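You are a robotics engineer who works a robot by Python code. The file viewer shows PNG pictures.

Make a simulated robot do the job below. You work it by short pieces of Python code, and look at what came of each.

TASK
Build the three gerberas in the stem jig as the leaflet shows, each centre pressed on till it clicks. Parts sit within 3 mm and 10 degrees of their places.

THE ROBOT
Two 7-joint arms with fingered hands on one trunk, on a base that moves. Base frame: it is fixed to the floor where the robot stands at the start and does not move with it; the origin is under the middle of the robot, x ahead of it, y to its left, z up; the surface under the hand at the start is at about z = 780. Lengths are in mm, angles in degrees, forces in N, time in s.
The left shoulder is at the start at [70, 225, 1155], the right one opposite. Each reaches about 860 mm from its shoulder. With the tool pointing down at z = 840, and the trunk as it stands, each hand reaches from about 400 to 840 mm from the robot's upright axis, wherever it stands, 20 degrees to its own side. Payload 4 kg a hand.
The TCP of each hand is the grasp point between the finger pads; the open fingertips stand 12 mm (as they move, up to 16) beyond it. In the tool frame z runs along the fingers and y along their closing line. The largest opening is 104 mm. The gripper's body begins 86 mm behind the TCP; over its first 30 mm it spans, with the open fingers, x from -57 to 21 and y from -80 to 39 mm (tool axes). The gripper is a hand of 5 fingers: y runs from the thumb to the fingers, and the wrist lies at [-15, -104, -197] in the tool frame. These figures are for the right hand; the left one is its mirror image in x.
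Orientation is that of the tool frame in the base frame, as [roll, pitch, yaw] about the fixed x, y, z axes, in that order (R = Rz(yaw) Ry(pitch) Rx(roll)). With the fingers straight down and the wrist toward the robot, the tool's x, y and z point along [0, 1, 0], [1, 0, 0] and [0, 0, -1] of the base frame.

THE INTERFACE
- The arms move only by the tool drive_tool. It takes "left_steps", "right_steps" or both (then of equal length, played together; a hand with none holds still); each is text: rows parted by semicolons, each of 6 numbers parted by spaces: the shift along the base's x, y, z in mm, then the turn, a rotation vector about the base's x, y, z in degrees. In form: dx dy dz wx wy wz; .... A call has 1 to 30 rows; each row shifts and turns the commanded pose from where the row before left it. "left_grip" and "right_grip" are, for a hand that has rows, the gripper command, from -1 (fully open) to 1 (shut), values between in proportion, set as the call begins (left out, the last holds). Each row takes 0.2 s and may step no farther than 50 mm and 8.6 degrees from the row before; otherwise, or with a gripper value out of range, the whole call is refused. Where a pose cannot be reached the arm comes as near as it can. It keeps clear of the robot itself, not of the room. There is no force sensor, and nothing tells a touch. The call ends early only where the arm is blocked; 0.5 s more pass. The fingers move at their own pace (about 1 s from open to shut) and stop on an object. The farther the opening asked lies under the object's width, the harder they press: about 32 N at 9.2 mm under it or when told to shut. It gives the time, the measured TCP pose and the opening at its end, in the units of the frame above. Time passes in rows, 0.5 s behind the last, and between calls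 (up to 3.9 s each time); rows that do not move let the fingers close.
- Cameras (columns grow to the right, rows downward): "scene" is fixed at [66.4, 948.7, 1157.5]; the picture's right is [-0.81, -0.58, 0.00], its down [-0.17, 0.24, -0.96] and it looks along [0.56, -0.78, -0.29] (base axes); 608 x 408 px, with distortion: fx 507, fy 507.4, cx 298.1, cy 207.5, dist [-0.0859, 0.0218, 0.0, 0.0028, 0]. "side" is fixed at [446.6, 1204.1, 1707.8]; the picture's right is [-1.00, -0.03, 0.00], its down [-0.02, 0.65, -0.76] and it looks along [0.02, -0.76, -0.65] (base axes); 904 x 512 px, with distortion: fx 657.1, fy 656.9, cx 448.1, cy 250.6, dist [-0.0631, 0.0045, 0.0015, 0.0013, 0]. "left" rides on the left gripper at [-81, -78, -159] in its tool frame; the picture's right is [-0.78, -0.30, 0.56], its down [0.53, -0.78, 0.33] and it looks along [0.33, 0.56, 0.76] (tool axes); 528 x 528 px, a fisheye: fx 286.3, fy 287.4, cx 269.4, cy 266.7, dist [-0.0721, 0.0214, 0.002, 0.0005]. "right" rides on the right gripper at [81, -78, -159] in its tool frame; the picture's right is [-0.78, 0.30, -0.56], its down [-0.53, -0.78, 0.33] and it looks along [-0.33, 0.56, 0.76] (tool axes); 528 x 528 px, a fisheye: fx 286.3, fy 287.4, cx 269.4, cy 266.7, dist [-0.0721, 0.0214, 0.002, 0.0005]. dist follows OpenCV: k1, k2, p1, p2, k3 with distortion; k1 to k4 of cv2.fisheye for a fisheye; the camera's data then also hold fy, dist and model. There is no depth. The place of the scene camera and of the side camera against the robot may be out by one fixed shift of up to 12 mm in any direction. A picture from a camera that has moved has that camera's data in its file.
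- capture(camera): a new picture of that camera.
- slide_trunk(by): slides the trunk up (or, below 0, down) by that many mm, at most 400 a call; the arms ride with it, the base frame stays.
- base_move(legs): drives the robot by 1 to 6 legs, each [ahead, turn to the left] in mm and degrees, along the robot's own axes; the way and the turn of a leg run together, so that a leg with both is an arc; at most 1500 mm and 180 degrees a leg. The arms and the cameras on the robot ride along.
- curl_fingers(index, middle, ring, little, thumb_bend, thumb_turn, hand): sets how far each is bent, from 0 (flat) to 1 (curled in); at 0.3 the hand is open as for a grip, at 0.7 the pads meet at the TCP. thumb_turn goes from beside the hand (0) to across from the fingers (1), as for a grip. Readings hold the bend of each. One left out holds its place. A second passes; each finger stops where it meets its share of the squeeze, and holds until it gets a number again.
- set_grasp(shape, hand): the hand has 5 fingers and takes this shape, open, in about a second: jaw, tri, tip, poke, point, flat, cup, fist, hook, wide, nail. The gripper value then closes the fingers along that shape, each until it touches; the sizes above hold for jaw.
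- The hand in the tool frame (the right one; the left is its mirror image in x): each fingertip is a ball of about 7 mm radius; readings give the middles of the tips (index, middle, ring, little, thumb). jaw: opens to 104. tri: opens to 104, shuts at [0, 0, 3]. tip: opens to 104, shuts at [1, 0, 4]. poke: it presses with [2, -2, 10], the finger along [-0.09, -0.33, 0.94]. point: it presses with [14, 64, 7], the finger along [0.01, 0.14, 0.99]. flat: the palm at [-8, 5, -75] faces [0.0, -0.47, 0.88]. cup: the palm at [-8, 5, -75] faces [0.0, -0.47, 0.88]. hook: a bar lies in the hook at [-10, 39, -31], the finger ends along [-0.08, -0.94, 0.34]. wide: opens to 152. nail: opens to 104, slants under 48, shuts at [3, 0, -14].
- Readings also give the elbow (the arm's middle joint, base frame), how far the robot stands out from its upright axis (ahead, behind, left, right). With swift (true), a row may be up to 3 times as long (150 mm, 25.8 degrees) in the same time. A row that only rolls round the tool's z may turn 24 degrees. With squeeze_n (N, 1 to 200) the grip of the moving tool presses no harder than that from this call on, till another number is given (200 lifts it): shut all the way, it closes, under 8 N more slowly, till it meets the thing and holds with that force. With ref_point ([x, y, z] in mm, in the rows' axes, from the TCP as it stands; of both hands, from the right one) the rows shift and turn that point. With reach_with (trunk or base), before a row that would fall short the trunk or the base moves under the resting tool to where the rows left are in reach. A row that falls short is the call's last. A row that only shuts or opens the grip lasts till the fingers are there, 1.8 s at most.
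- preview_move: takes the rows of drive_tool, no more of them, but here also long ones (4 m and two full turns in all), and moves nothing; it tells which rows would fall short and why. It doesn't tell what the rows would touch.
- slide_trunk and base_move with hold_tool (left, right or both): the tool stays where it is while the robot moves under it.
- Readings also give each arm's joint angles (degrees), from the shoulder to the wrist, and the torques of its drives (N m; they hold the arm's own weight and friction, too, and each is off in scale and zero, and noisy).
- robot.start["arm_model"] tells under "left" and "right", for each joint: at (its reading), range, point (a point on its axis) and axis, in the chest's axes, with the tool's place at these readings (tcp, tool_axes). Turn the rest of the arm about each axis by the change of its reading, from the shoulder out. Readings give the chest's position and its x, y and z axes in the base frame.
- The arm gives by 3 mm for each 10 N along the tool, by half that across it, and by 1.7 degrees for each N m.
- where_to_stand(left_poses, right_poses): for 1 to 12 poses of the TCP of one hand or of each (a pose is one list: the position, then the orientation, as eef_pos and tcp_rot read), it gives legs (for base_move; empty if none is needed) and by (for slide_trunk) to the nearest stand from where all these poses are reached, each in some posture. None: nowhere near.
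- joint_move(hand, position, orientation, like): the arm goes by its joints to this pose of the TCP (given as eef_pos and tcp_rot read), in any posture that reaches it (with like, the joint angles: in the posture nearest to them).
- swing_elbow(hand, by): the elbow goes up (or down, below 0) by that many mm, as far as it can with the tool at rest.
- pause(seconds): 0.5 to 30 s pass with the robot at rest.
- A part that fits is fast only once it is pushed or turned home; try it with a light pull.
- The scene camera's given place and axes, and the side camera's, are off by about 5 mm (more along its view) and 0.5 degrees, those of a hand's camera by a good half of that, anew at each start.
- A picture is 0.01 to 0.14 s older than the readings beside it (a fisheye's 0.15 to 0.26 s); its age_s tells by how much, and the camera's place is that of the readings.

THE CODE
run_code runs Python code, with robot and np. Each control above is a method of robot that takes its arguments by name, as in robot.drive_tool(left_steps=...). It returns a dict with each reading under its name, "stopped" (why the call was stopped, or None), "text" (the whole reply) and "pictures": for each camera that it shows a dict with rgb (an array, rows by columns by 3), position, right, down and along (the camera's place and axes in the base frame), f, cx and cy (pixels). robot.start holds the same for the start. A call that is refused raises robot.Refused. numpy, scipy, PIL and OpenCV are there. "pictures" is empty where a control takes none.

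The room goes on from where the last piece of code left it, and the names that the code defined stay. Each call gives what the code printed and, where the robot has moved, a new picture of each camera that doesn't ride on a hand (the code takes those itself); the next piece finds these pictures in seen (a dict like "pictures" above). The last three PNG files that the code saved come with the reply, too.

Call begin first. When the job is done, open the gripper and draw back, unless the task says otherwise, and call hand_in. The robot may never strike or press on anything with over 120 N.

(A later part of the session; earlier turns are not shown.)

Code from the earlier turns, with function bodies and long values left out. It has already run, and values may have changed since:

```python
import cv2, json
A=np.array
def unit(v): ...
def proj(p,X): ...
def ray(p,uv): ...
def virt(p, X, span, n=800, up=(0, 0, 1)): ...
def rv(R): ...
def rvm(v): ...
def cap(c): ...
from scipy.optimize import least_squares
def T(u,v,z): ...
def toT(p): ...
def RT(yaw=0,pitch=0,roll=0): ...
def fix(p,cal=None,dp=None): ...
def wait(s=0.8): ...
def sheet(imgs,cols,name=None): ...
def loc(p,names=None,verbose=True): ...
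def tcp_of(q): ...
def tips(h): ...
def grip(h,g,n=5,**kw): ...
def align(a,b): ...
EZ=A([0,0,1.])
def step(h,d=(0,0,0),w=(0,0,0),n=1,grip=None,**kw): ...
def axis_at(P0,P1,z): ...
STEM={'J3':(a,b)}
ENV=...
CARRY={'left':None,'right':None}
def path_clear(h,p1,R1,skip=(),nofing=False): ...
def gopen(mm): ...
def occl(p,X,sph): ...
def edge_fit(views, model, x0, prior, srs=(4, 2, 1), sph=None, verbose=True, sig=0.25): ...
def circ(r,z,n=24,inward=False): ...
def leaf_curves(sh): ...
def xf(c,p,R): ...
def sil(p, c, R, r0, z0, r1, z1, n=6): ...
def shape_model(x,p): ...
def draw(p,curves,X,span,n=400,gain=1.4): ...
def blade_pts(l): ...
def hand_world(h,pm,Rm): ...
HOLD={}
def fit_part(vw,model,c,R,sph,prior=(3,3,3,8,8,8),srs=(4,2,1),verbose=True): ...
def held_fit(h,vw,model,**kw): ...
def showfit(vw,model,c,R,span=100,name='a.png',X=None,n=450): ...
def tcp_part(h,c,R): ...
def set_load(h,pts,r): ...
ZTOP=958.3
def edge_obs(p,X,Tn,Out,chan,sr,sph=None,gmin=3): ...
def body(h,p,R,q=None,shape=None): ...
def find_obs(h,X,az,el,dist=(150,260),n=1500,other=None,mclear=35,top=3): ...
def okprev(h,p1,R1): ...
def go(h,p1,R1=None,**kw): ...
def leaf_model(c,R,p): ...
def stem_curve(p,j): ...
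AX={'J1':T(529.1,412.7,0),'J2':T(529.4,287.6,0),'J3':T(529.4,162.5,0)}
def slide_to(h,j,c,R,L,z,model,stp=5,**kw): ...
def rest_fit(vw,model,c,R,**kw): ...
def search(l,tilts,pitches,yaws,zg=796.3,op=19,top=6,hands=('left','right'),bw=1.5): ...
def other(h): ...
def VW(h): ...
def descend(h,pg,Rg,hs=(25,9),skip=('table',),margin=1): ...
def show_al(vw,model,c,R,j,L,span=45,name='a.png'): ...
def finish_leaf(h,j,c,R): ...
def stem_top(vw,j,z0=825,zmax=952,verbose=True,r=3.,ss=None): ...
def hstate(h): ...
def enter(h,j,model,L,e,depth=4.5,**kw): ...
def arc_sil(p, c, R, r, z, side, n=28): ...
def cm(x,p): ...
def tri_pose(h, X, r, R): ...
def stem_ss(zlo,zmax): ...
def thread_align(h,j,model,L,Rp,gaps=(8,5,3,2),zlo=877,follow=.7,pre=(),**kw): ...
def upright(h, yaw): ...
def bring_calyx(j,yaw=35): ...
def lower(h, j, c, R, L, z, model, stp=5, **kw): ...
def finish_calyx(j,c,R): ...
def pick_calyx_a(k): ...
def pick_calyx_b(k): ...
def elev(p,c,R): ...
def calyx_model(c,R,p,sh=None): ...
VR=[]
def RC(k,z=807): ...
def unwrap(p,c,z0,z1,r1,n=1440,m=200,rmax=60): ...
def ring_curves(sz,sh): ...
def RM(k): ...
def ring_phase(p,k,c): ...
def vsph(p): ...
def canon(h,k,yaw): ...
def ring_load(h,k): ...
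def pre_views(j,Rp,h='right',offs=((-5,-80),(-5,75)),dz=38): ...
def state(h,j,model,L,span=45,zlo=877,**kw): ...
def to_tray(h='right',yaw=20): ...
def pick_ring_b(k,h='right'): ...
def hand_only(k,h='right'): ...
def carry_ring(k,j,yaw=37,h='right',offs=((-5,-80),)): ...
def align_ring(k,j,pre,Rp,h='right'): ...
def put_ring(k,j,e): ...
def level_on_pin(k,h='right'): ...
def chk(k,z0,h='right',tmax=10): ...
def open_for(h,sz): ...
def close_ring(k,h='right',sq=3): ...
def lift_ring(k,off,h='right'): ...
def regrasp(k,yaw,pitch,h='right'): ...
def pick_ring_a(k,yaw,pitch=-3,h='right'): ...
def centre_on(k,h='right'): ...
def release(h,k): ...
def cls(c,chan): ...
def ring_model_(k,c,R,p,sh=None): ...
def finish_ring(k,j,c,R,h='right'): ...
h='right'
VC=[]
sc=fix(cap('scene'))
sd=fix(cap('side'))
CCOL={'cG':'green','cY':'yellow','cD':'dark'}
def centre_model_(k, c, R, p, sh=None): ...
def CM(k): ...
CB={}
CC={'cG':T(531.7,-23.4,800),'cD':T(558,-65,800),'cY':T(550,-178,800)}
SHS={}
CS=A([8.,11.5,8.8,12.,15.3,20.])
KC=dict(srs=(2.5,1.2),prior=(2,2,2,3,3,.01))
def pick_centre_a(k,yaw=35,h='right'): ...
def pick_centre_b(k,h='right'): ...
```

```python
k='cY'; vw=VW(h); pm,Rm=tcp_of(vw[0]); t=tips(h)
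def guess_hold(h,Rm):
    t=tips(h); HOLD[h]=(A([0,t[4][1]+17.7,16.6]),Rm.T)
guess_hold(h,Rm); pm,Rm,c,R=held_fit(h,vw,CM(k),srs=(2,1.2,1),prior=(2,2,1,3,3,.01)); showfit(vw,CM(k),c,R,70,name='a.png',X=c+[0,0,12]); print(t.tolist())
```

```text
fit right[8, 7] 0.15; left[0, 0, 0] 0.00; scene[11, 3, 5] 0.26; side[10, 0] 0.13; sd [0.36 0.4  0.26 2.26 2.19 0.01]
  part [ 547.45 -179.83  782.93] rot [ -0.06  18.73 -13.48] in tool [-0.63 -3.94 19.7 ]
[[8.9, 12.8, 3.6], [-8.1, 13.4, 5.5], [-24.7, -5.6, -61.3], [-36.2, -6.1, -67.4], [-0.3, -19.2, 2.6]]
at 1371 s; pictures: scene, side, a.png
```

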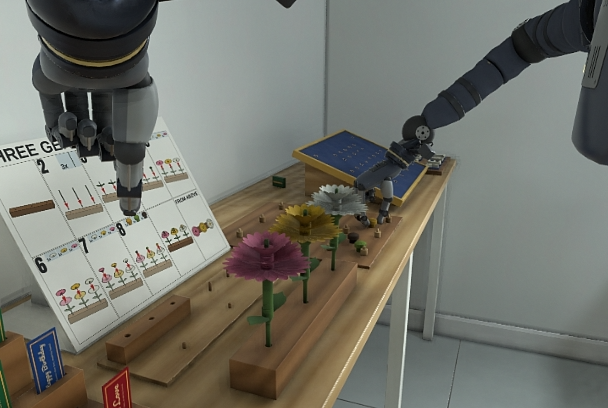

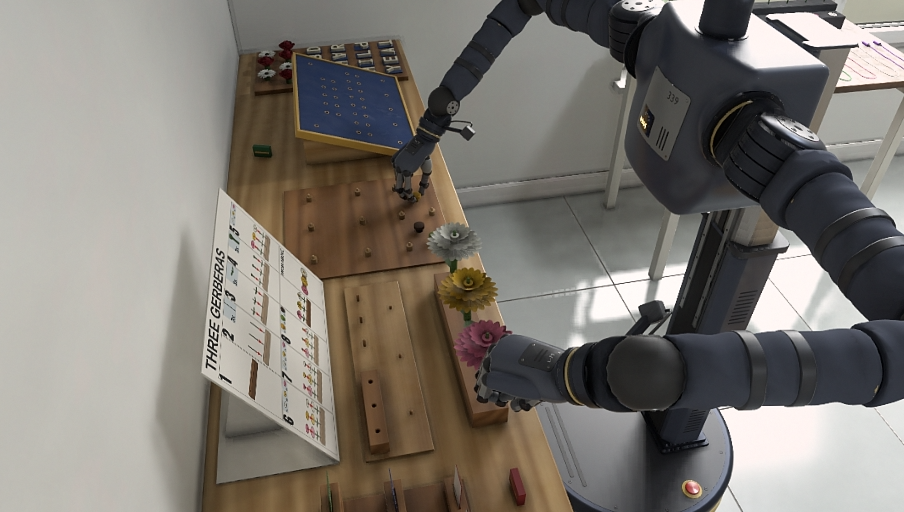

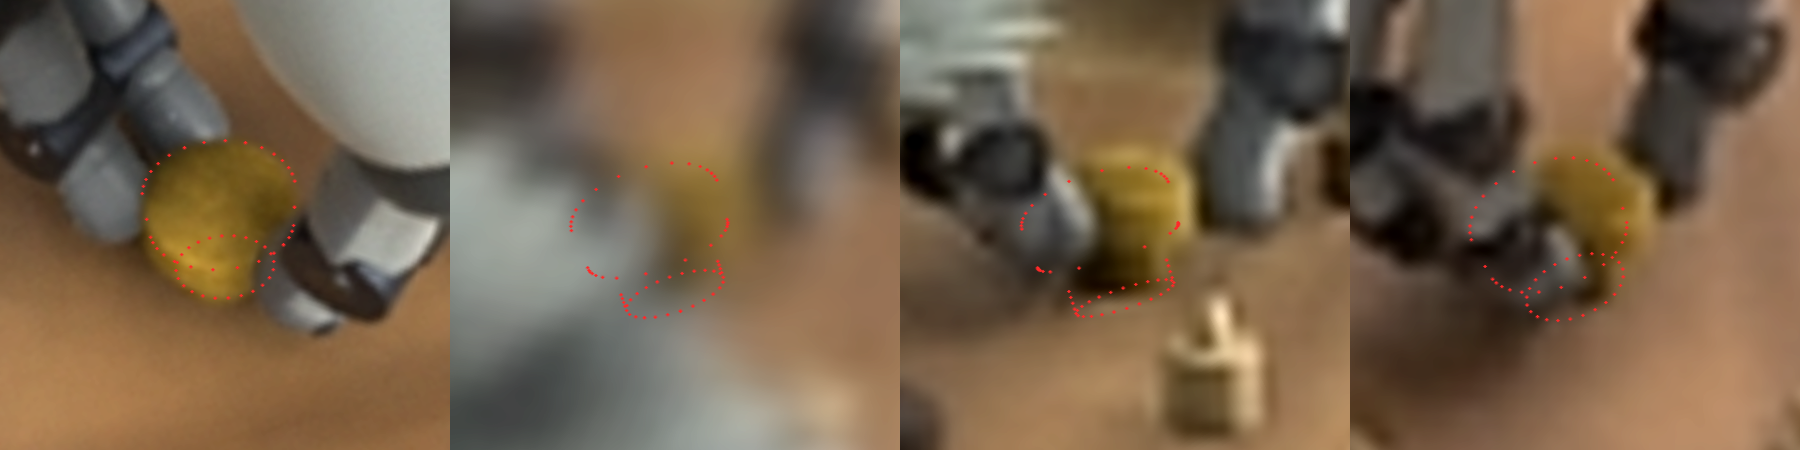

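```python
guess_hold(h,Rm); c=pm+Rm@HOLD[h][0]; R=np.eye(3); sph=hand_world(h,pm,Rm); print(hstate(h),toT(c))
ims=[]
for p in (vw[0],vw[2],vw[3]):
    q=virt(p,c+[0,0,12],50,600); im=np.clip(q['rgb']*1.4,0,255).astype(np.uint8)
    for cv_ in CM(k)(c,R,p):
        ok,uv,n2,w=edge_obs(p,*cv_[:4],2,sph); oc=occl(p,cv_[0],sph)
        for X,o,u,oo,out in zip(cv_[0],ok,uv,oc,cv_[2]):
            if not out.any(): continue
            a=proj(q,X[None])[0]; cv2.circle(im,(int(a[0]),int(a[1])),3,(0,0,255) if oo else (255,0,0),-1)
            if o:
                d=ray(p,u); d=d[1] if isinstance(d,tuple) else d; b=proj(q,(p['position']+200*np.asarray(d).reshape(3))[None])[0]; cv2.circle(im,(int(b[0]),int(b[1])),3,(0,255,0),-1)
    ims.append(im)
sheet(ims,3,'a.png')
```

```text
('tri', np.float64(17.0)) [ 549.24 -178.06  786.03]
at 1371 s; pictures: a.png
```

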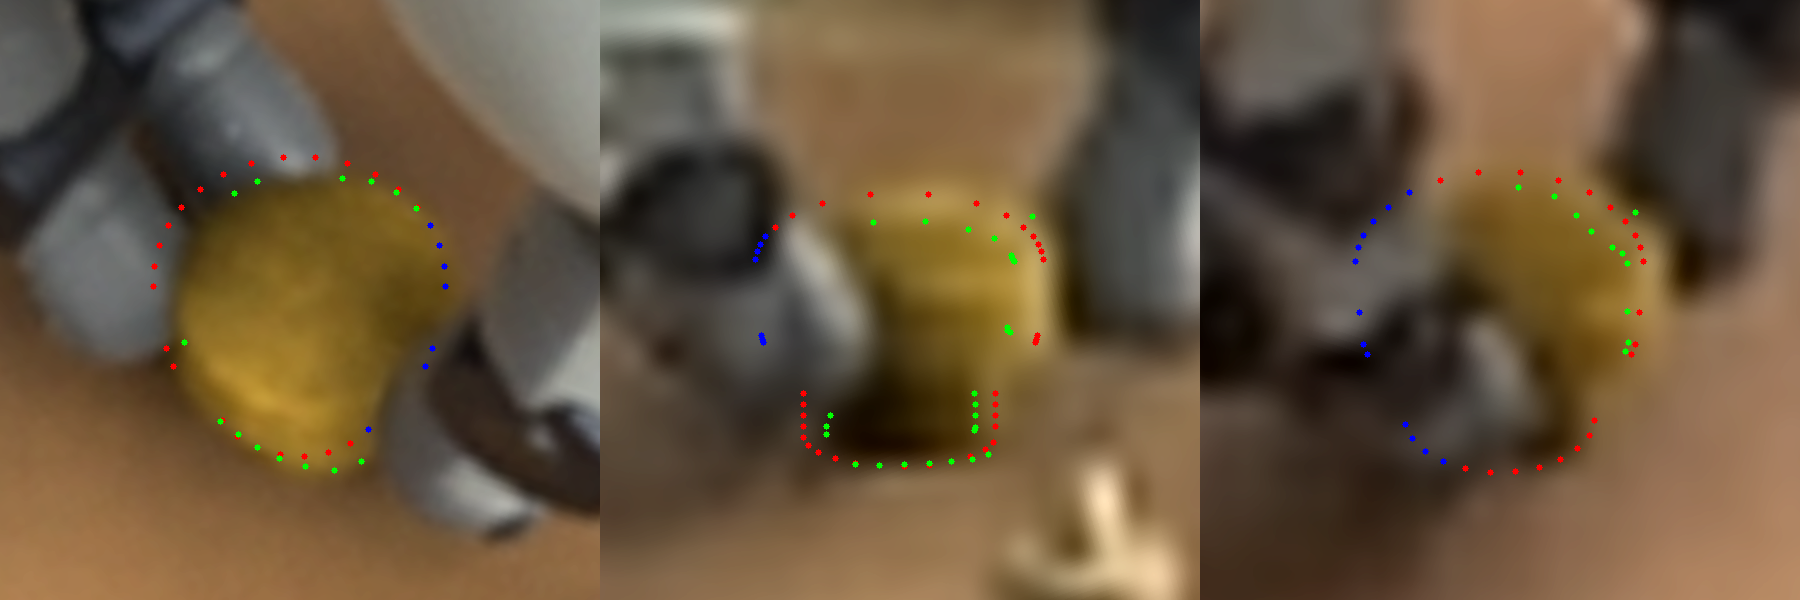

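```python
def own(k,h='right',prior=(2,2,.7,1,1,.01),srs=(3,2,1),name=None):
    wait(.6); q=fix(cap(h)); pm,Rm=tcp_of(q); c0,R0_=HOLD[h]
    c2,R2=fit_part([q],CM(k),pm+Rm@c0,Rm@R0_,hand_world(h,pm,Rm),prior=prior,srs=srs); HOLD[h]=(Rm.T@(c2-pm),Rm.T@R2)
    print('  own',HOLD[h][0],'axis',np.degrees(HOLD[h][1][:2,2]),tips(h)[[0,1,4]].tolist()); return draw(q,CM(k)(c2,R2,q),pm+Rm@[0,-2,5],60,450)
HOLD[h]=(A([0,-3.3,16.6]),Rm.T); ims=[own(k)]
step(h,(0,0,4),n=4); ims.append(own(k)); step(h,(0,0,6),n=3); ims.append(own(k)); wait(2); ims.append(own(k)); sheet(ims,4,'a.png')
```

```text
fit right[12, 6] 0.17; sd [0.78 0.24 1.16 1.01 1.17 0.01]
  own [-2.48 -2.18 21.16] axis [-0.12 -0.56] [[8.9, 12.8, 3.6], [-8.1, 13.4, 5.5], [-0.3, -19.2, 2.6]]
  fit right[10, 6] 0.16; sd [0.42 0.25 0.61 1.08 0.97 0.01]
  own [-2.22 -2.28 21.16] axis [-0.42 -1.06] [[8.9, 12.8, 3.6], [-8.1, 13.4, 5.5], [-0.3, -19.2, 2.6]]
  fit right[11, 6] 0.29; sd [0.52 0.26 0.68 1.06 1.04 0.01]
  own [-2.49 -2.24 21.34] axis [-0.51 -1.58] [[8.9, 12.8, 3.6], [-9.2, 12.0, 4.8], [1.7, -18.8, 3.6]]
  fit right[12, 7] 0.19; sd [0.43 0.35 0.64 1.45 1.08 0.01]
  own [-1.83 -0.17 21.24] axis [-6.53 -7.9 ] [[8.9, 12.8, 3.6], [-9.0, 13.7, 3.8], [0.2, -18.8, 3.4]]
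at 1377 s; pictures: scene, side, a.png
```

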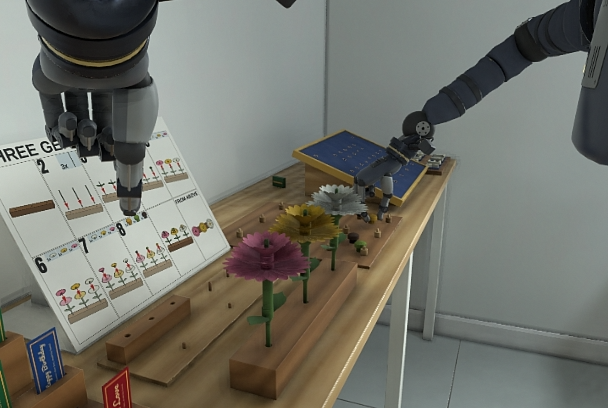

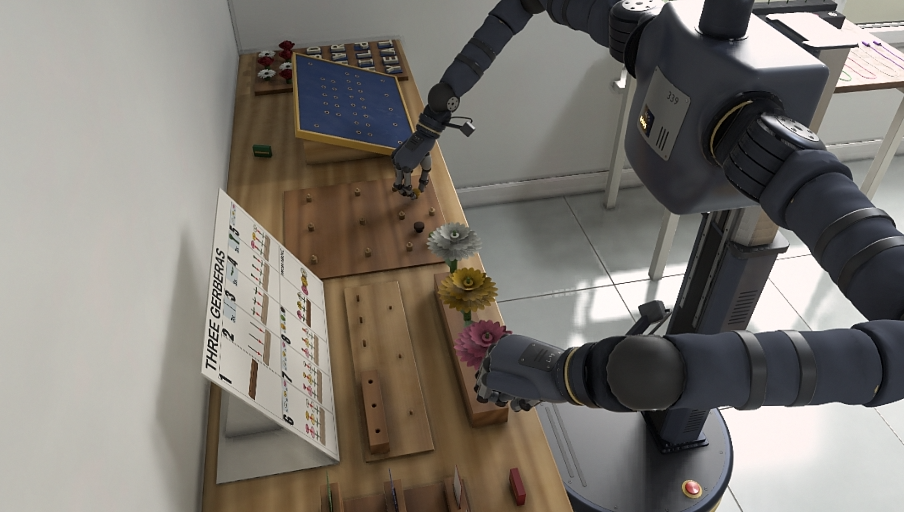

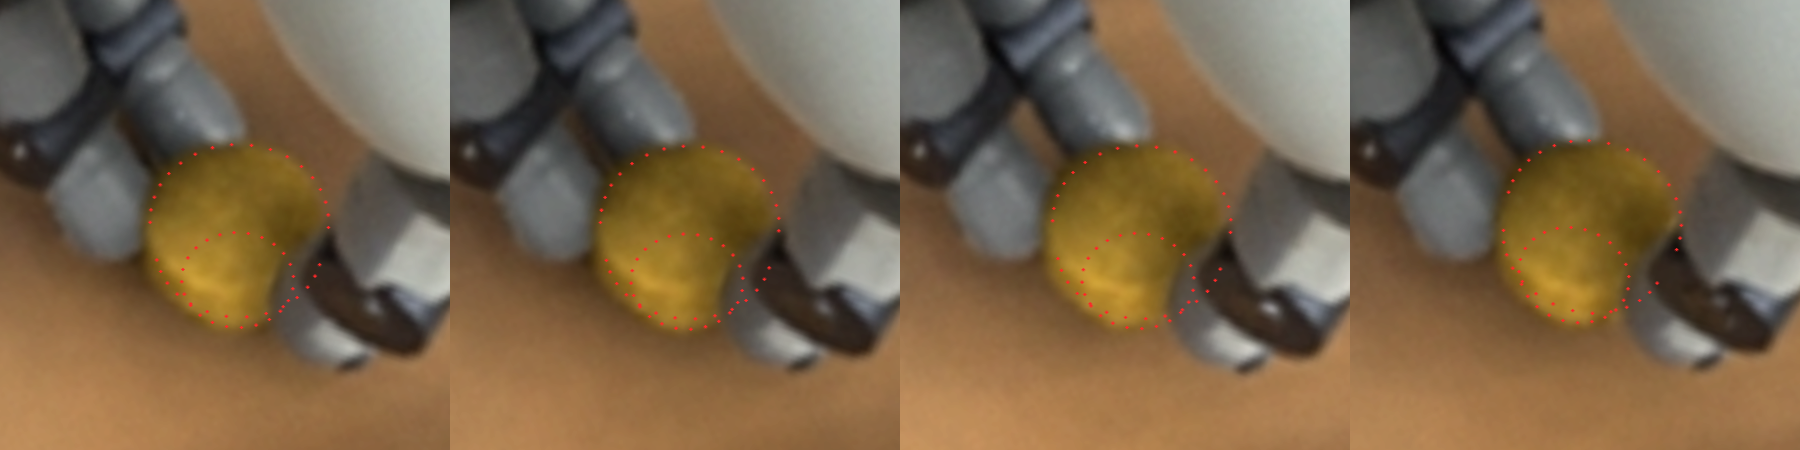

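```python
ENV.pop('cY',None); HOLD[h]=(A([0,-3,16.6]),RT(30).T); set_load(h,[(0,0,7),(0,0,12)],[9,13])
go(h,T(560,-170,900),step=10,margin=3); go(h,T(600,0,1030),RT(35),step=18); go(h,T(600,330,1040),RT(35),step=20)
VH=[]; ims=[]
for p,R in [(T(560,430,1030),RT(35)),(T(560,430,1030),RT(65,0,0)),(T(600,400,1030),RT(12))]:
    go(h,p,R,step=15); vw=VW(h); VH.append(vw); pm,Rm=tcp_of(vw[0]); ims+=[draw(q,[],pm+Rm@[0,-3,6],50,450,gain=1.3) for q in vw]; print(tips(h)[[0,1,4]].tolist(),vw[0]['n'])
sheet(ims,4,'a.png')
```

```text
right [ 558.49 -169.99  899.9 ] clear ((18.4, 'table', 'load'), (117.6, 'blue', 'fore'), 698, np.float64(0.0)) fore now (165.3, 'blue') q [  89.   80. -113.  106.   86.  -30.   -6.] elb [ 214. -346. 1226.] open 15.1
right [ 600.32   -0.47 1030.1 ] clear ((93.8, 'pegYs', 'idx2'), (193.4, 'blue', 'fore'), 534, np.float64(0.0)) fore now (297.5, 'rWs') q [ 103.   60. -107.  113.   81.  -47.   22.] elb [ 316. -302. 1273.] open 15.1
right [ 599.21  329.64 1039.5 ] clear ((68.2, 'rWs', 'load'), (232.5, 'rWs', 'fore'), 208, np.float64(0.0)) fore now (236.1, 'rYs') q [ 100.    6. -101.   92.   68.  -57.   60.] elb [ 466.  -46. 1289.] open 16.8
right [ 559.66  430.68 1030.8 ] clear ((52.2, 'rPs', 'load'), (229.5, 'rPs', 'fore'), 103, np.float64(0.0)) fore now (228.1, 'rYs') q [ 92. -10. -92.  81.  60. -68.  62.] elb [ 463.   48. 1238.] open 15.4
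[[8.9, 12.8, 3.6], [-8.7, 13.5, 4.4], [0.1, -19.6, 3.3]] 8
right [ 560.17  431.07 1030.4 ] clear ((52.3, 'rPs', 'load'), (213.3, 'rWs', 'fore'), 100, np.float64(0.0)) fore now (213.7, 'rWs') q [ 88.  -6. -88.  77.  76. -57.  20.] elb [ 463.   28. 1221.] open 15.8
[[8.9, 12.8, 3.6], [-8.7, 13.5, 4.4], [0.1, -19.6, 3.3]] 15
right [ 599.    398.94 1030.7 ] clear ((52.6, 'rPs', 'load'), (217.4, 'rWs', 'fore'), 106, np.float64(0.0)) fore now (225.7, 'rYs') q [ 90. -11. -92.  76.  55. -79.  79.] elb [ 459.   55. 1239.] open 15.8
[[8.9, 12.8, 3.6], [-8.7, 13.5, 4.4], [0.1, -19.6, 3.3]] 14
at 1394 s; pictures: scene, side, a.png
```

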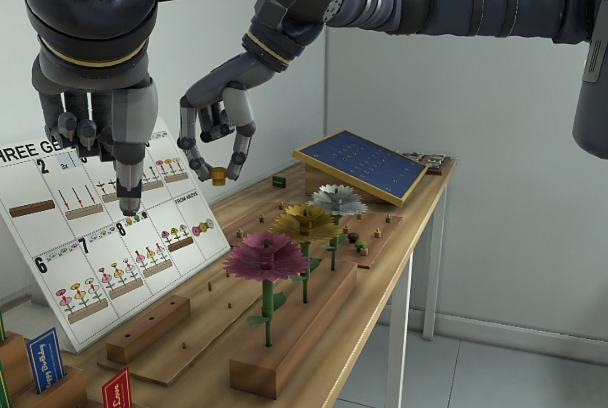

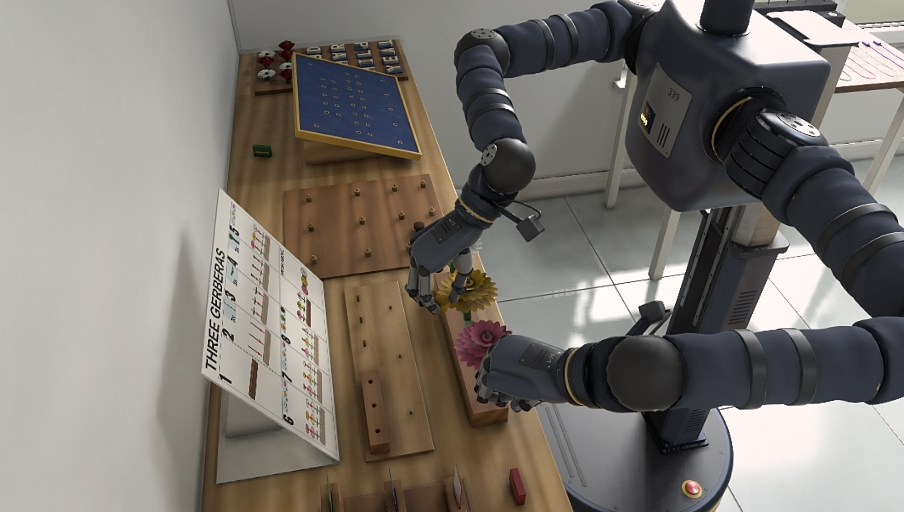

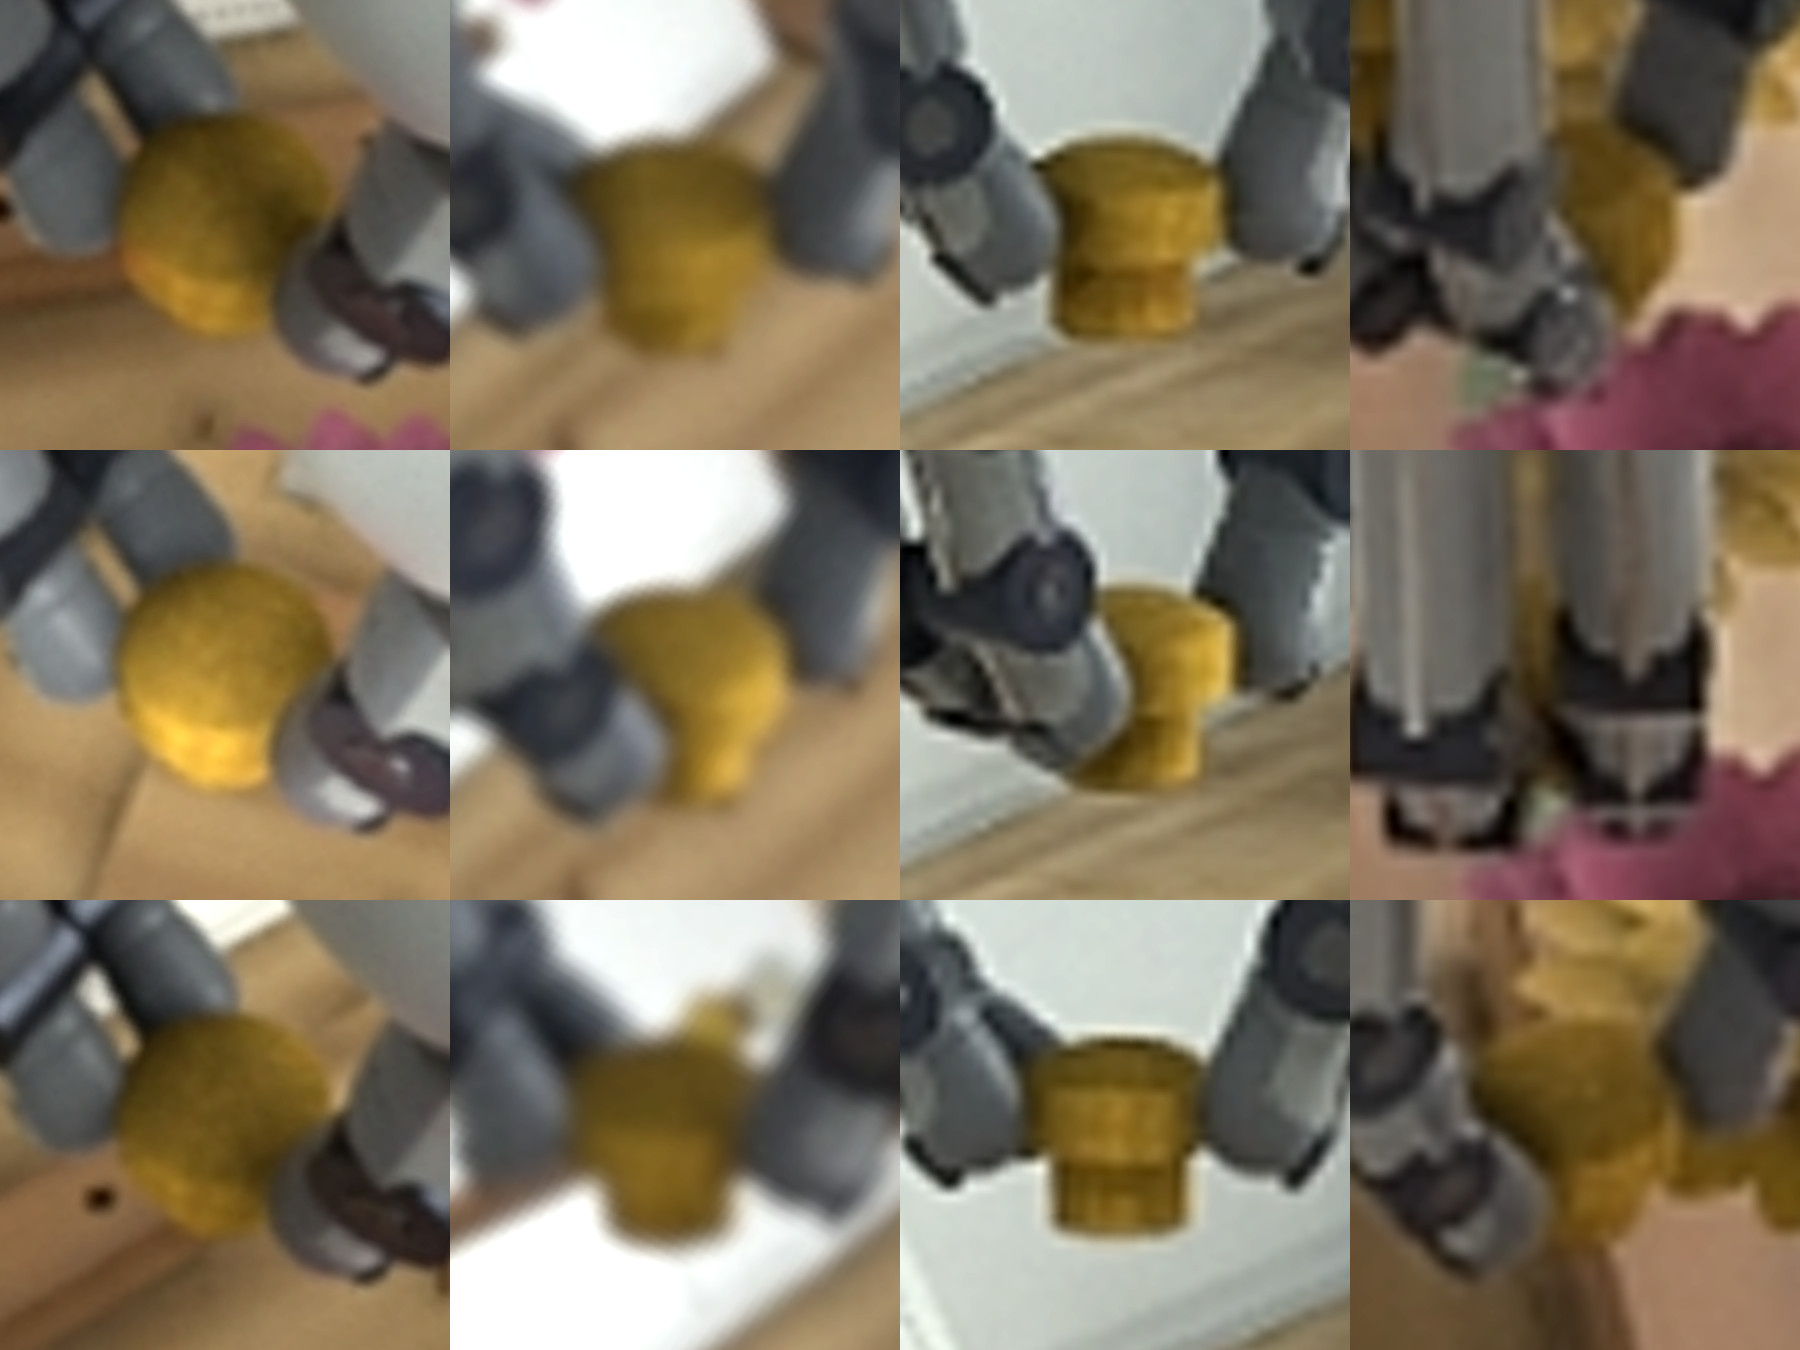

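```python
def edge_fit(views,model,x0,prior,srs=(4,2,1),sph=None,verbose=True,sig=.25):
    x=A(x0,float); x0=x.copy()
    for sr in srs:
        O=[[edge_obs(p,*c[:4],sr,p.get('sph',sph)) for c in model(x,p)] for p in views]
        def parts(x): return [[((proj(p,c[0][o[0]])-o[1][o[0]])*o[2][o[0]]).sum(1)*o[3][o[0]]*c[4] for c,o in zip(model(x,p),oo)] for p,oo in zip(views,O)]
        def f(x):
            r=np.concatenate([np.concatenate(r) for r in parts(x)])/(sig*max(1,sr/1.5))
            return np.r_[np.sign(r)*1.5*np.sqrt(np.log1p((r/1.5)**2)),(x-x0)/prior]
        s=least_squares(f,x,max_nfev=15,x_scale=prior); x=s.x
    if verbose: print('  fit',' '.join('%s%s %.2f;'%(p['cam'],[len(c) for c in r],np.median(np.abs(np.concatenate(r))) if sum(map(len,r)) else 0) for p,r in zip(views,parts(x))),'sd',np.sqrt(np.diag(np.linalg.inv(s.jac.T@s.jac)))[:6])
    return x,O
CS=A([8.,10.6,8.5,12.,17.,21.2])
def centre_model_(k,c,R,p,sh=None,col=None):
    rs,r1,z1,r2,z2,z3=CS if sh is None else sh; el=elev(p,c,R); col=col or CCOL[k]
    t=np.linspace(0,1,13); top_=np.c_[r2*(1-t),z2+(z3-z2)*(1-(1-t)**2)]
    a=R[:,2]; v=unit(c+a*13-p['position']); e1=unit(np.cross(a,v)); e2=np.cross(v,e1); e2=e2*np.sign(e2@a)
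    e0=np.arcsin(np.clip(el,-1,1)); vis=CS[2]*np.cos(e0)+CS[0]*abs(np.sin(e0))-CS[1]*np.sin(e0); ce,se=np.cos(e0),abs(np.sin(e0))
    # upper outline: normals spread so that the points are even along the outline
    q=np.linspace(.06,.94,18)*np.pi; b=np.hypot(12*se,5*ce); ph=np.arctan2(12*np.sin(q),b*np.cos(q))
    n=np.cos(ph)[:,None]*e1+np.sin(ph)[:,None]*e2; na=n@a; nr=n-na[:,None]*a; nl=np.linalg.norm(nr,axis=1)
    s=top_[None,:,0]*nl[:,None]+top_[None,:,1]*na[:,None]; w=np.exp((s-s.max(1,keepdims=True))/.03); w/=w.sum(1,keepdims=True)
    X=c+(w@top_[:,0])[:,None]*nr/nl[:,None]+(w@top_[:,1])[:,None]*a; o=[(X,np.cross(v,n),n,col,1)]
    vh=unit(v-a*(v@a)); hv=p['elc'][0]-p['position']; hv=unit(hv*[1,1,0])
    def near(r,z,lo,hi,m):
        q=np.r_[np.linspace(lo,hi,m),-np.linspace(lo,hi,m)]*np.pi/180; e=-np.cos(q)[:,None]*vh+np.sin(q)[:,None]*e1
        return c+e*r+a*z,np.cross(a,e),e
    if el<.93: o+=[sil(p,c,R,r1*.9+r2*.1,z1*.9+z2*.1,r1*.1+r2*.9,z1*.1+z2*.9,4)+(col,1)]
    if el>.5: o+=[near(r1,z1,42 if vis>.3 else 5,68,3 if vis>.3 else 6)+(col,.8)]
    if vis>1.2: o+=[near(rs,0,5,45 if vis<5 else 70,4 if vis<5 else 5)+(col,.8)]
    if vis>5.5: o+=[sil(p,c,R,rs,.7,rs,min(7,CS[2]-7*np.tan(e0)-.5),5)+(col,1)]
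    return o
def fit_hold(k,sets,shape=False,col='any',prior=(1.5,1.5,1.5,3,3),srs=(2,1.2,1),h='right'):
    c0,R0_=HOLD[h]; vs=[]
    for i,vw in enumerate(sets):
        pm,Rm=tcp_of(vw[0]); sph=hand_world(h,pm,Rm)
        for p in vw: p['sph']=sph; p['hp']=(i,pm,Rm); vs.append(p)
    def pose_(x,p):
        i,pm,Rm=p['hp']; d=x[11+3*i:14+3*i]*(p['cam']!=h); return pm+d+Rm@(c0+x[:3]),Rm@rvm(np.r_[x[3:5],0])@R0_
    pr=np.r_[prior,A([.3,1,1,.3,1,1])*(1 if shape else 1e-3),[.3]*(3*len(sets))]
    x,O=edge_fit(vs,lambda x,p:centre_model_(k,*pose_(x,p),p,CS+x[5:11],col),np.zeros(len(pr)),pr,srs=srs)
    HOLD[h]=(c0+x[:3],rvm(np.r_[x[3:5],0])@R0_); print('hold',HOLD[h][0],'axis',np.degrees(HOLD[h][1][:2,2]),'shape',CS+x[5:11],'d',x[11:])
    sheet([draw(p,centre_model_(k,*pose_(x,p),p,CS+x[5:11]),pose_(x,p)[0]+[0,0,10],45,450,gain=1.3) for p in vs],4,'a.png'); return x
HOLD[h]=(A([0,-2.7,17.3]),RT(30).T)
x=fit_hold('cY',VH,shape=True,col='yellow',srs=(2,1.5)); x=fit_hold('cY',VH,shape=True,srs=(1.2,1,1))
```

```text
fit right[11, 4, 2, 8] 0.20; left[2, 0, 2, 8] 0.34; scene[11, 3, 10, 9] 0.10; side[5, 4, 3, 0] 0.10; right[13, 3, 3, 8] 0.16; left[0, 1, 1, 3] 0.56; scene[8, 3, 7, 5] 0.33; side[0, 0, 0, 0] 0.00; right[11, 2, 3, 8] 0.21; left[3, 0, 0, 0, 0] 0.72; scene[14, 3, 10, 9] 0.10; side[11, 6, 2, 5] 0.27; sd [0.15 0.14 0.18 0.56 0.85 0.07]
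hold [ 0.5  -2.38 17.55] axis [-3.03 -1.94] shape [ 7.39 11.64  8.5  11.47 16.92 21.46] d [ 0.06  0.51  0.01 -0.06  0.2   0.03 -0.1   0.04  0.08]
  fit right[15, 4, 3, 8] 0.21; left[12, 2, 4, 10] 0.19; scene[18, 5, 10, 10] 0.28; side[10, 4, 3, 4] 0.21; right[15, 4, 3, 8] 0.20; left[14, 4, 3, 7] 0.28; scene[13, 4, 10, 8] 0.13; side[1, 0, 0, 2] 0.11; right[15, 4, 3, 8] 0.24; left[12, 4, 5, 10, 10] 0.20; scene[14, 4, 10, 10] 0.11; side[11, 7, 4, 8] 0.29; sd [0.12 0.12 0.17 0.42 0.64 0.06]
hold [ 0.58 -2.77 16.97] axis [-2.21  0.18] shape [ 7.5  11.47  8.35 11.59 16.35 21.38] d [-0.16  0.67 -0.5  -0.94  0.13 -0.36 -0.17  0.43 -0.28]
at 1394 s; pictures: a.png
```

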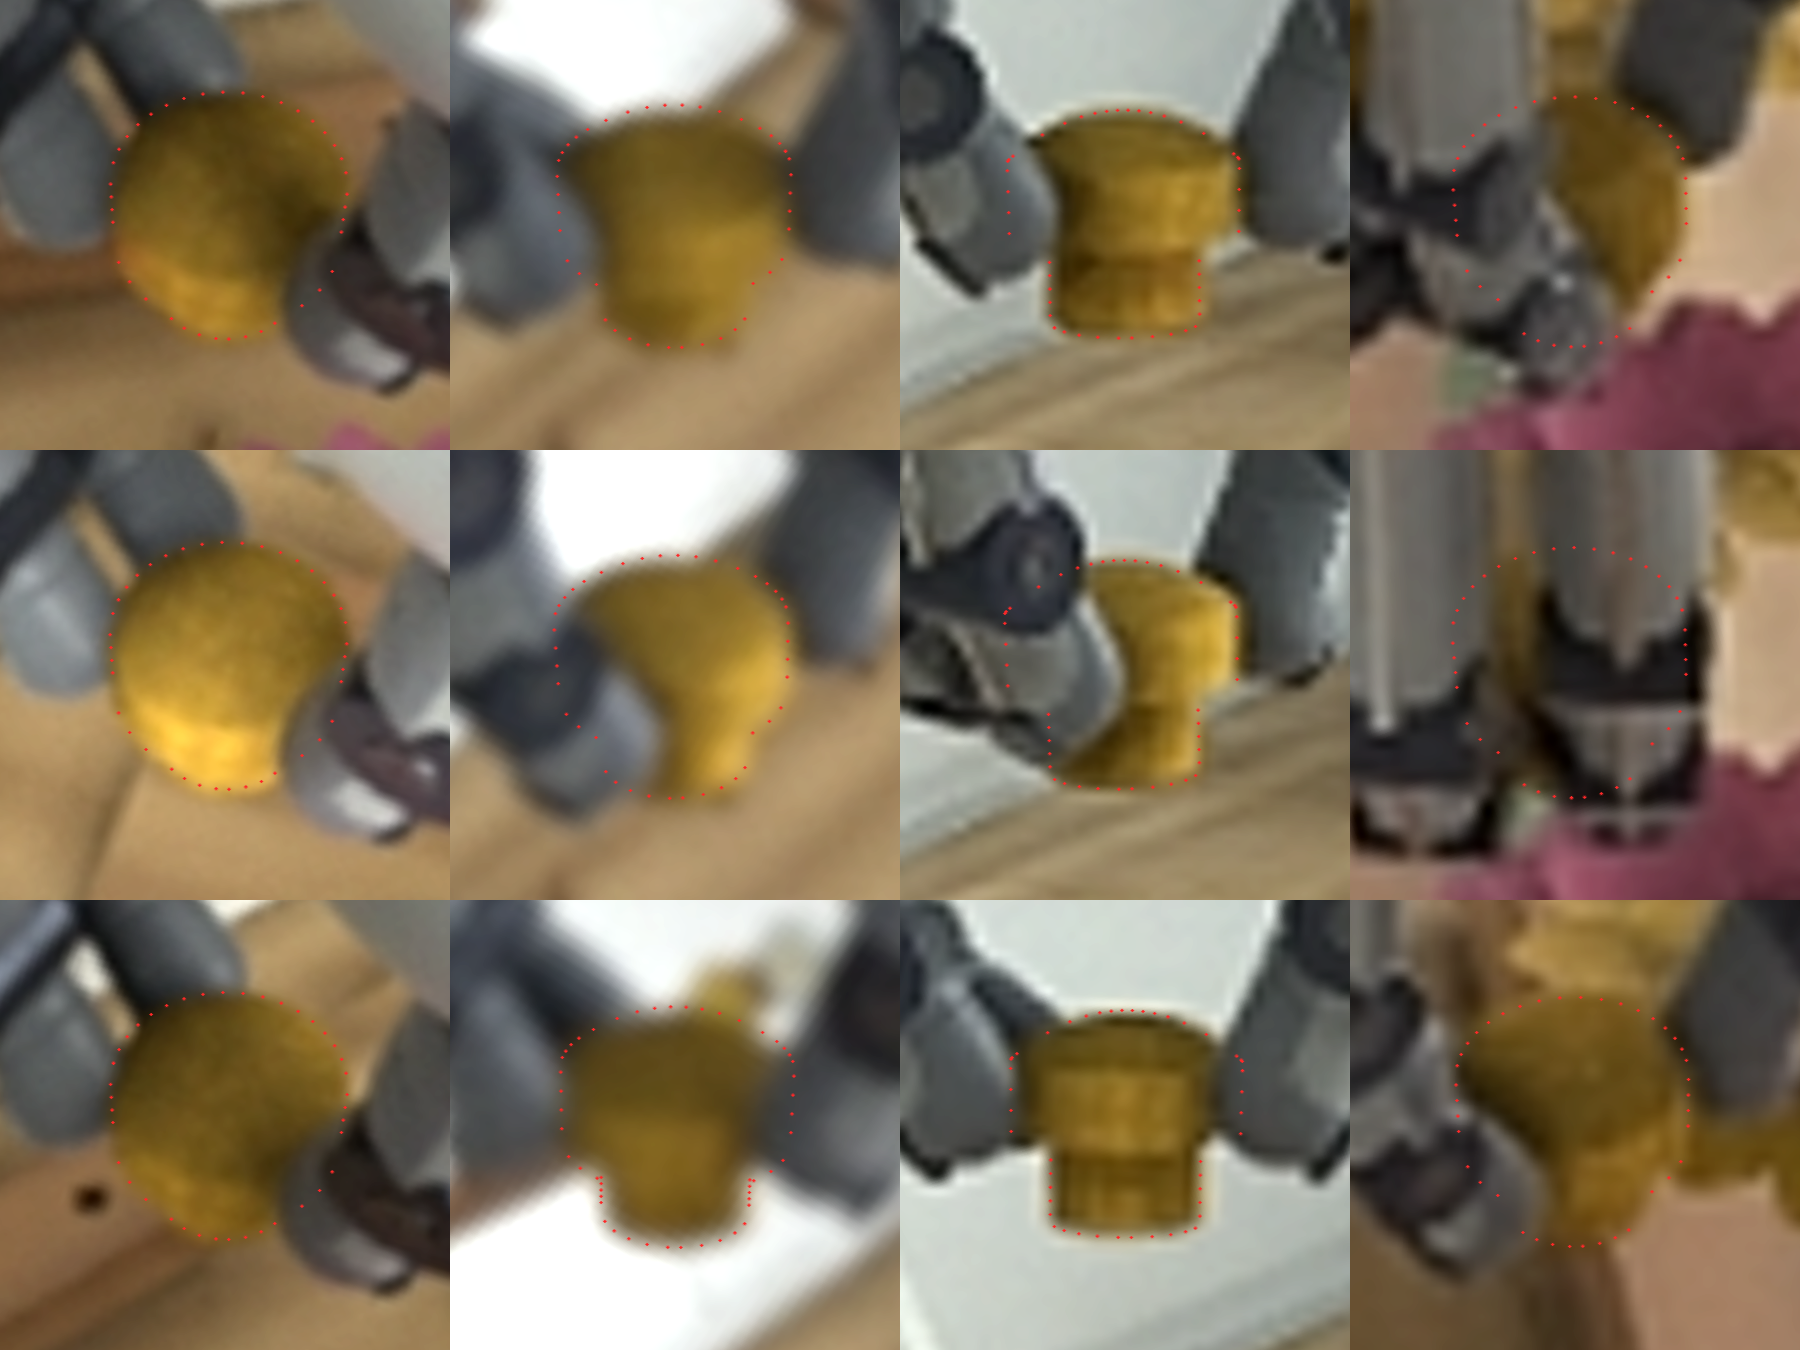

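```python
CS=A([7.6,11.5,8.35,11.65,16.4,21.3])
def CM(k): return lambda c,R,p: centre_model_(k,c,R,p,col='any')
KC=dict(srs=(1.2,1),prior=(.5,.5,.5,.7,.7,.01))
SS_TIP=np.r_[np.arange(4,28,2.5),np.arange(950.5,957.1,.8)-820]
def pre_centre(k,j,yaw=35,h='right'):
    set_load(h,[(0,0,7),(0,0,12)],[8,12]); Rp=upright(h,yaw)
    go(h,*tcp_part(h,AX[j]+T(-5,-45,1010),Rp),step=20); out=[]
    for du,dv in((-5,-45),(-25,-30)):
        go(h,*tcp_part(h,AX[j]+T(du,dv,975),Rp),step=12); vw=VW(h); stem_top(vw,j,ss=SS_TIP); out+=[vw[0]]
        if len(out)==1: out+=vw[2:]
    stem_top(out,j,ss=SS_TIP); sheet([draw(p,[stem_curve(p,j)],STEM[j][1]-[0,0,4],36,450) for p in out],4,'b.png'); return out,Rp
def align_centre(k,j,pre,Rp,h='right'):
    a,b=STEM[j]; go(h,*tcp_part(h,axis_at(a,b,ZTOP)+[0,0,17],Rp),step=10,skip=('stem'+j[1],)); n=0
    for i,gap in enumerate((8,5,3,2,2,2,2)):
        vw=VW(h); pm,Rm,c,R=held_fit(h,vw,CM(k),**KC); e=axis_at(a,b,ZTOP)-c; ax=unit(unit(b-a)*.7+EZ*.3); W=align(R[:,2],ax); w=rv(W); print('  MOUTH err',toT(e),'turn',toT(w))
        if np.linalg.norm(e[:2])>6 or np.linalg.norm(w)>8: raise RuntimeError('big')
        big=np.linalg.norm(e[:2])>1.4 or np.linalg.norm(w)>1.5
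        if big: n=0; g=1
        else: n+=1; g=max(1/n,.4); W=np.eye(3); w=w*0
        if i>=4 and n>=2 and np.linalg.norm(e[:2])<.8 and -e[2]<3.2: break
        step(h,c+e*[g,g,1]+[0,0,gap]+W@(pm-c)-pm,w,n=3)
    sheet([draw(p,CM(k)(c,R,p)+[stem_curve(p,j)],c+[0,0,4],50,450) for p in vw]+[draw(p,[],c+[0,0,4],50,450) for p in vw],4,'a.png')
    return vw,c,R,e*[.6,.6,1]
pre,Rp=pre_centre('cY','J3'); vw,c,R,e=align_centre('cY','J3',pre,Rp)
```

```text
right [ 526.82  119.27 1028.  ] clear ((50.0, 'rWs', 'load'), (226.0, 'rYs', 'fore'), 147, np.float64(0.0)) fore now (246.7, 'rWs') q [ 92.  47. -96. 128.  58. -63.  54.] elb [ 376. -253. 1246.] open 15.8
right [526.83 118.03 992.1 ] clear ((20.3, 'rWs', 'load'), (213.1, 'rWs', 'fore'), 413, np.float64(0.0)) fore now (211.9, 'rWs') q [ 88.  46. -98. 128.  51. -62.  56.] elb [ 380. -250. 1224.] open 15.8
  stem [529.23 161.88] [526.55 158.65] | right n9 +0.01; scene n10 -0.07; side n8 +0.04 sd [0.14 0.09]
right [506.33 134.51 991.8 ] clear ((17.1, 'rWs', 'load'), (214.2, 'rWs', 'fore'), 401, np.float64(0.0)) fore now (212.6, 'rWs') q [ 90.  43. -99. 131.  50. -64.  62.] elb [ 392. -237. 1229.] open 15.8
  stem [529.22 161.89] [526.6  158.74] | right n9 +0.02; scene n10 -0.07; side n9 +0.04 sd [0.14 0.08]
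  stem [529.23 161.88] [526.57 158.69] | right n9 +0.05; scene n10 -0.07; side n8 +0.07; right n9 -0.03 sd [0.14 0.06]
right [529.29 160.96 992.7 ] clear ((14.7, 'rWs', 'load'), (201.5, 'rWs', 'fore'), 373, np.float64(0.0)) fore now (199.9, 'rWs') q [ 89.  38. -98. 125.  51. -64.  61.] elb [ 414. -213. 1228.] open 15.8
  fit right[13, 4, 3, 8] 0.15; left[13, 4, 8, 5] 0.34; scene[15, 4, 10, 10] 0.25; side[10, 4, 3, 4] 0.14; sd [0.11 0.13 0.09 0.57 0.56 0.01]
  part [527.68 158.91 974.82] rot [ 0.23  0.13 -8.57] in tool [ 0.61 -3.   16.89]
  MOUTH err [ -1.11  -0.22 -16.52] turn [ 0.69 -0.89 -0.01]
  fit right[15, 4, 3, 8] 0.34; left[13, 4, 10, 2] 0.22; scene[15, 4, 10, 9] 0.26; side[10, 4, 3, 4] 0.14; sd [0.11 0.14 0.1  0.59 0.58 0.01]
  part [526.26 158.36 967.22] rot [-0.1   0.24 -8.56] in tool [ 0.63 -2.84 17.06]
  MOUTH err [ 0.31  0.32 -8.92] turn [ 1.01 -1.01 -0.  ]
  fit right[13, 4, 3, 8] 0.19; left[11, 4, 10, 2] 0.39; scene[14, 4, 10, 9] 0.17; side[9, 4, 3, 4] 0.20; sd [0.11 0.13 0.09 0.55 0.56 0.01]
  part [526.56 157.93 962.17] rot [ 0.36  0.04 -8.52] in tool [ 0.31 -3.18 17.63]
  MOUTH err [ 0.01  0.76 -3.87] turn [ 0.56 -0.78 -0.01]
  fit right[13, 4, 3, 8] 0.24; left[10, 4, 7, 6] 0.24; scene[15, 4, 10, 10] 0.18; side[7, 4, 3, 3] 0.35; sd [0.11 0.13 0.09 0.56 0.56 0.01]
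  part [526.36 159.06 961.18] rot [ 0.08 -0.32 -8.55] in tool [ 0.25 -3.21 17.72]
  MOUTH err [ 0.2  -0.37 -2.88] turn [ 0.87 -0.45  0.  ]
  fit right[14, 4, 3, 8] 0.23; left[10, 4, 8, 7] 0.31; scene[15, 4, 10, 10] 0.12; side[7, 4, 3, 3] 0.32; sd [0.11 0.13 0.08 0.57 0.56 0.01]
  part [526.5  159.03 961.31] rot [ 0.02 -0.5  -8.55] in tool [ 0.21 -3.11 17.67]
  MOUTH err [ 0.07 -0.34 -3.01] turn [ 0.94 -0.27  0.01]
at 1408 s; pictures: scene, side, b.png, a.png
```

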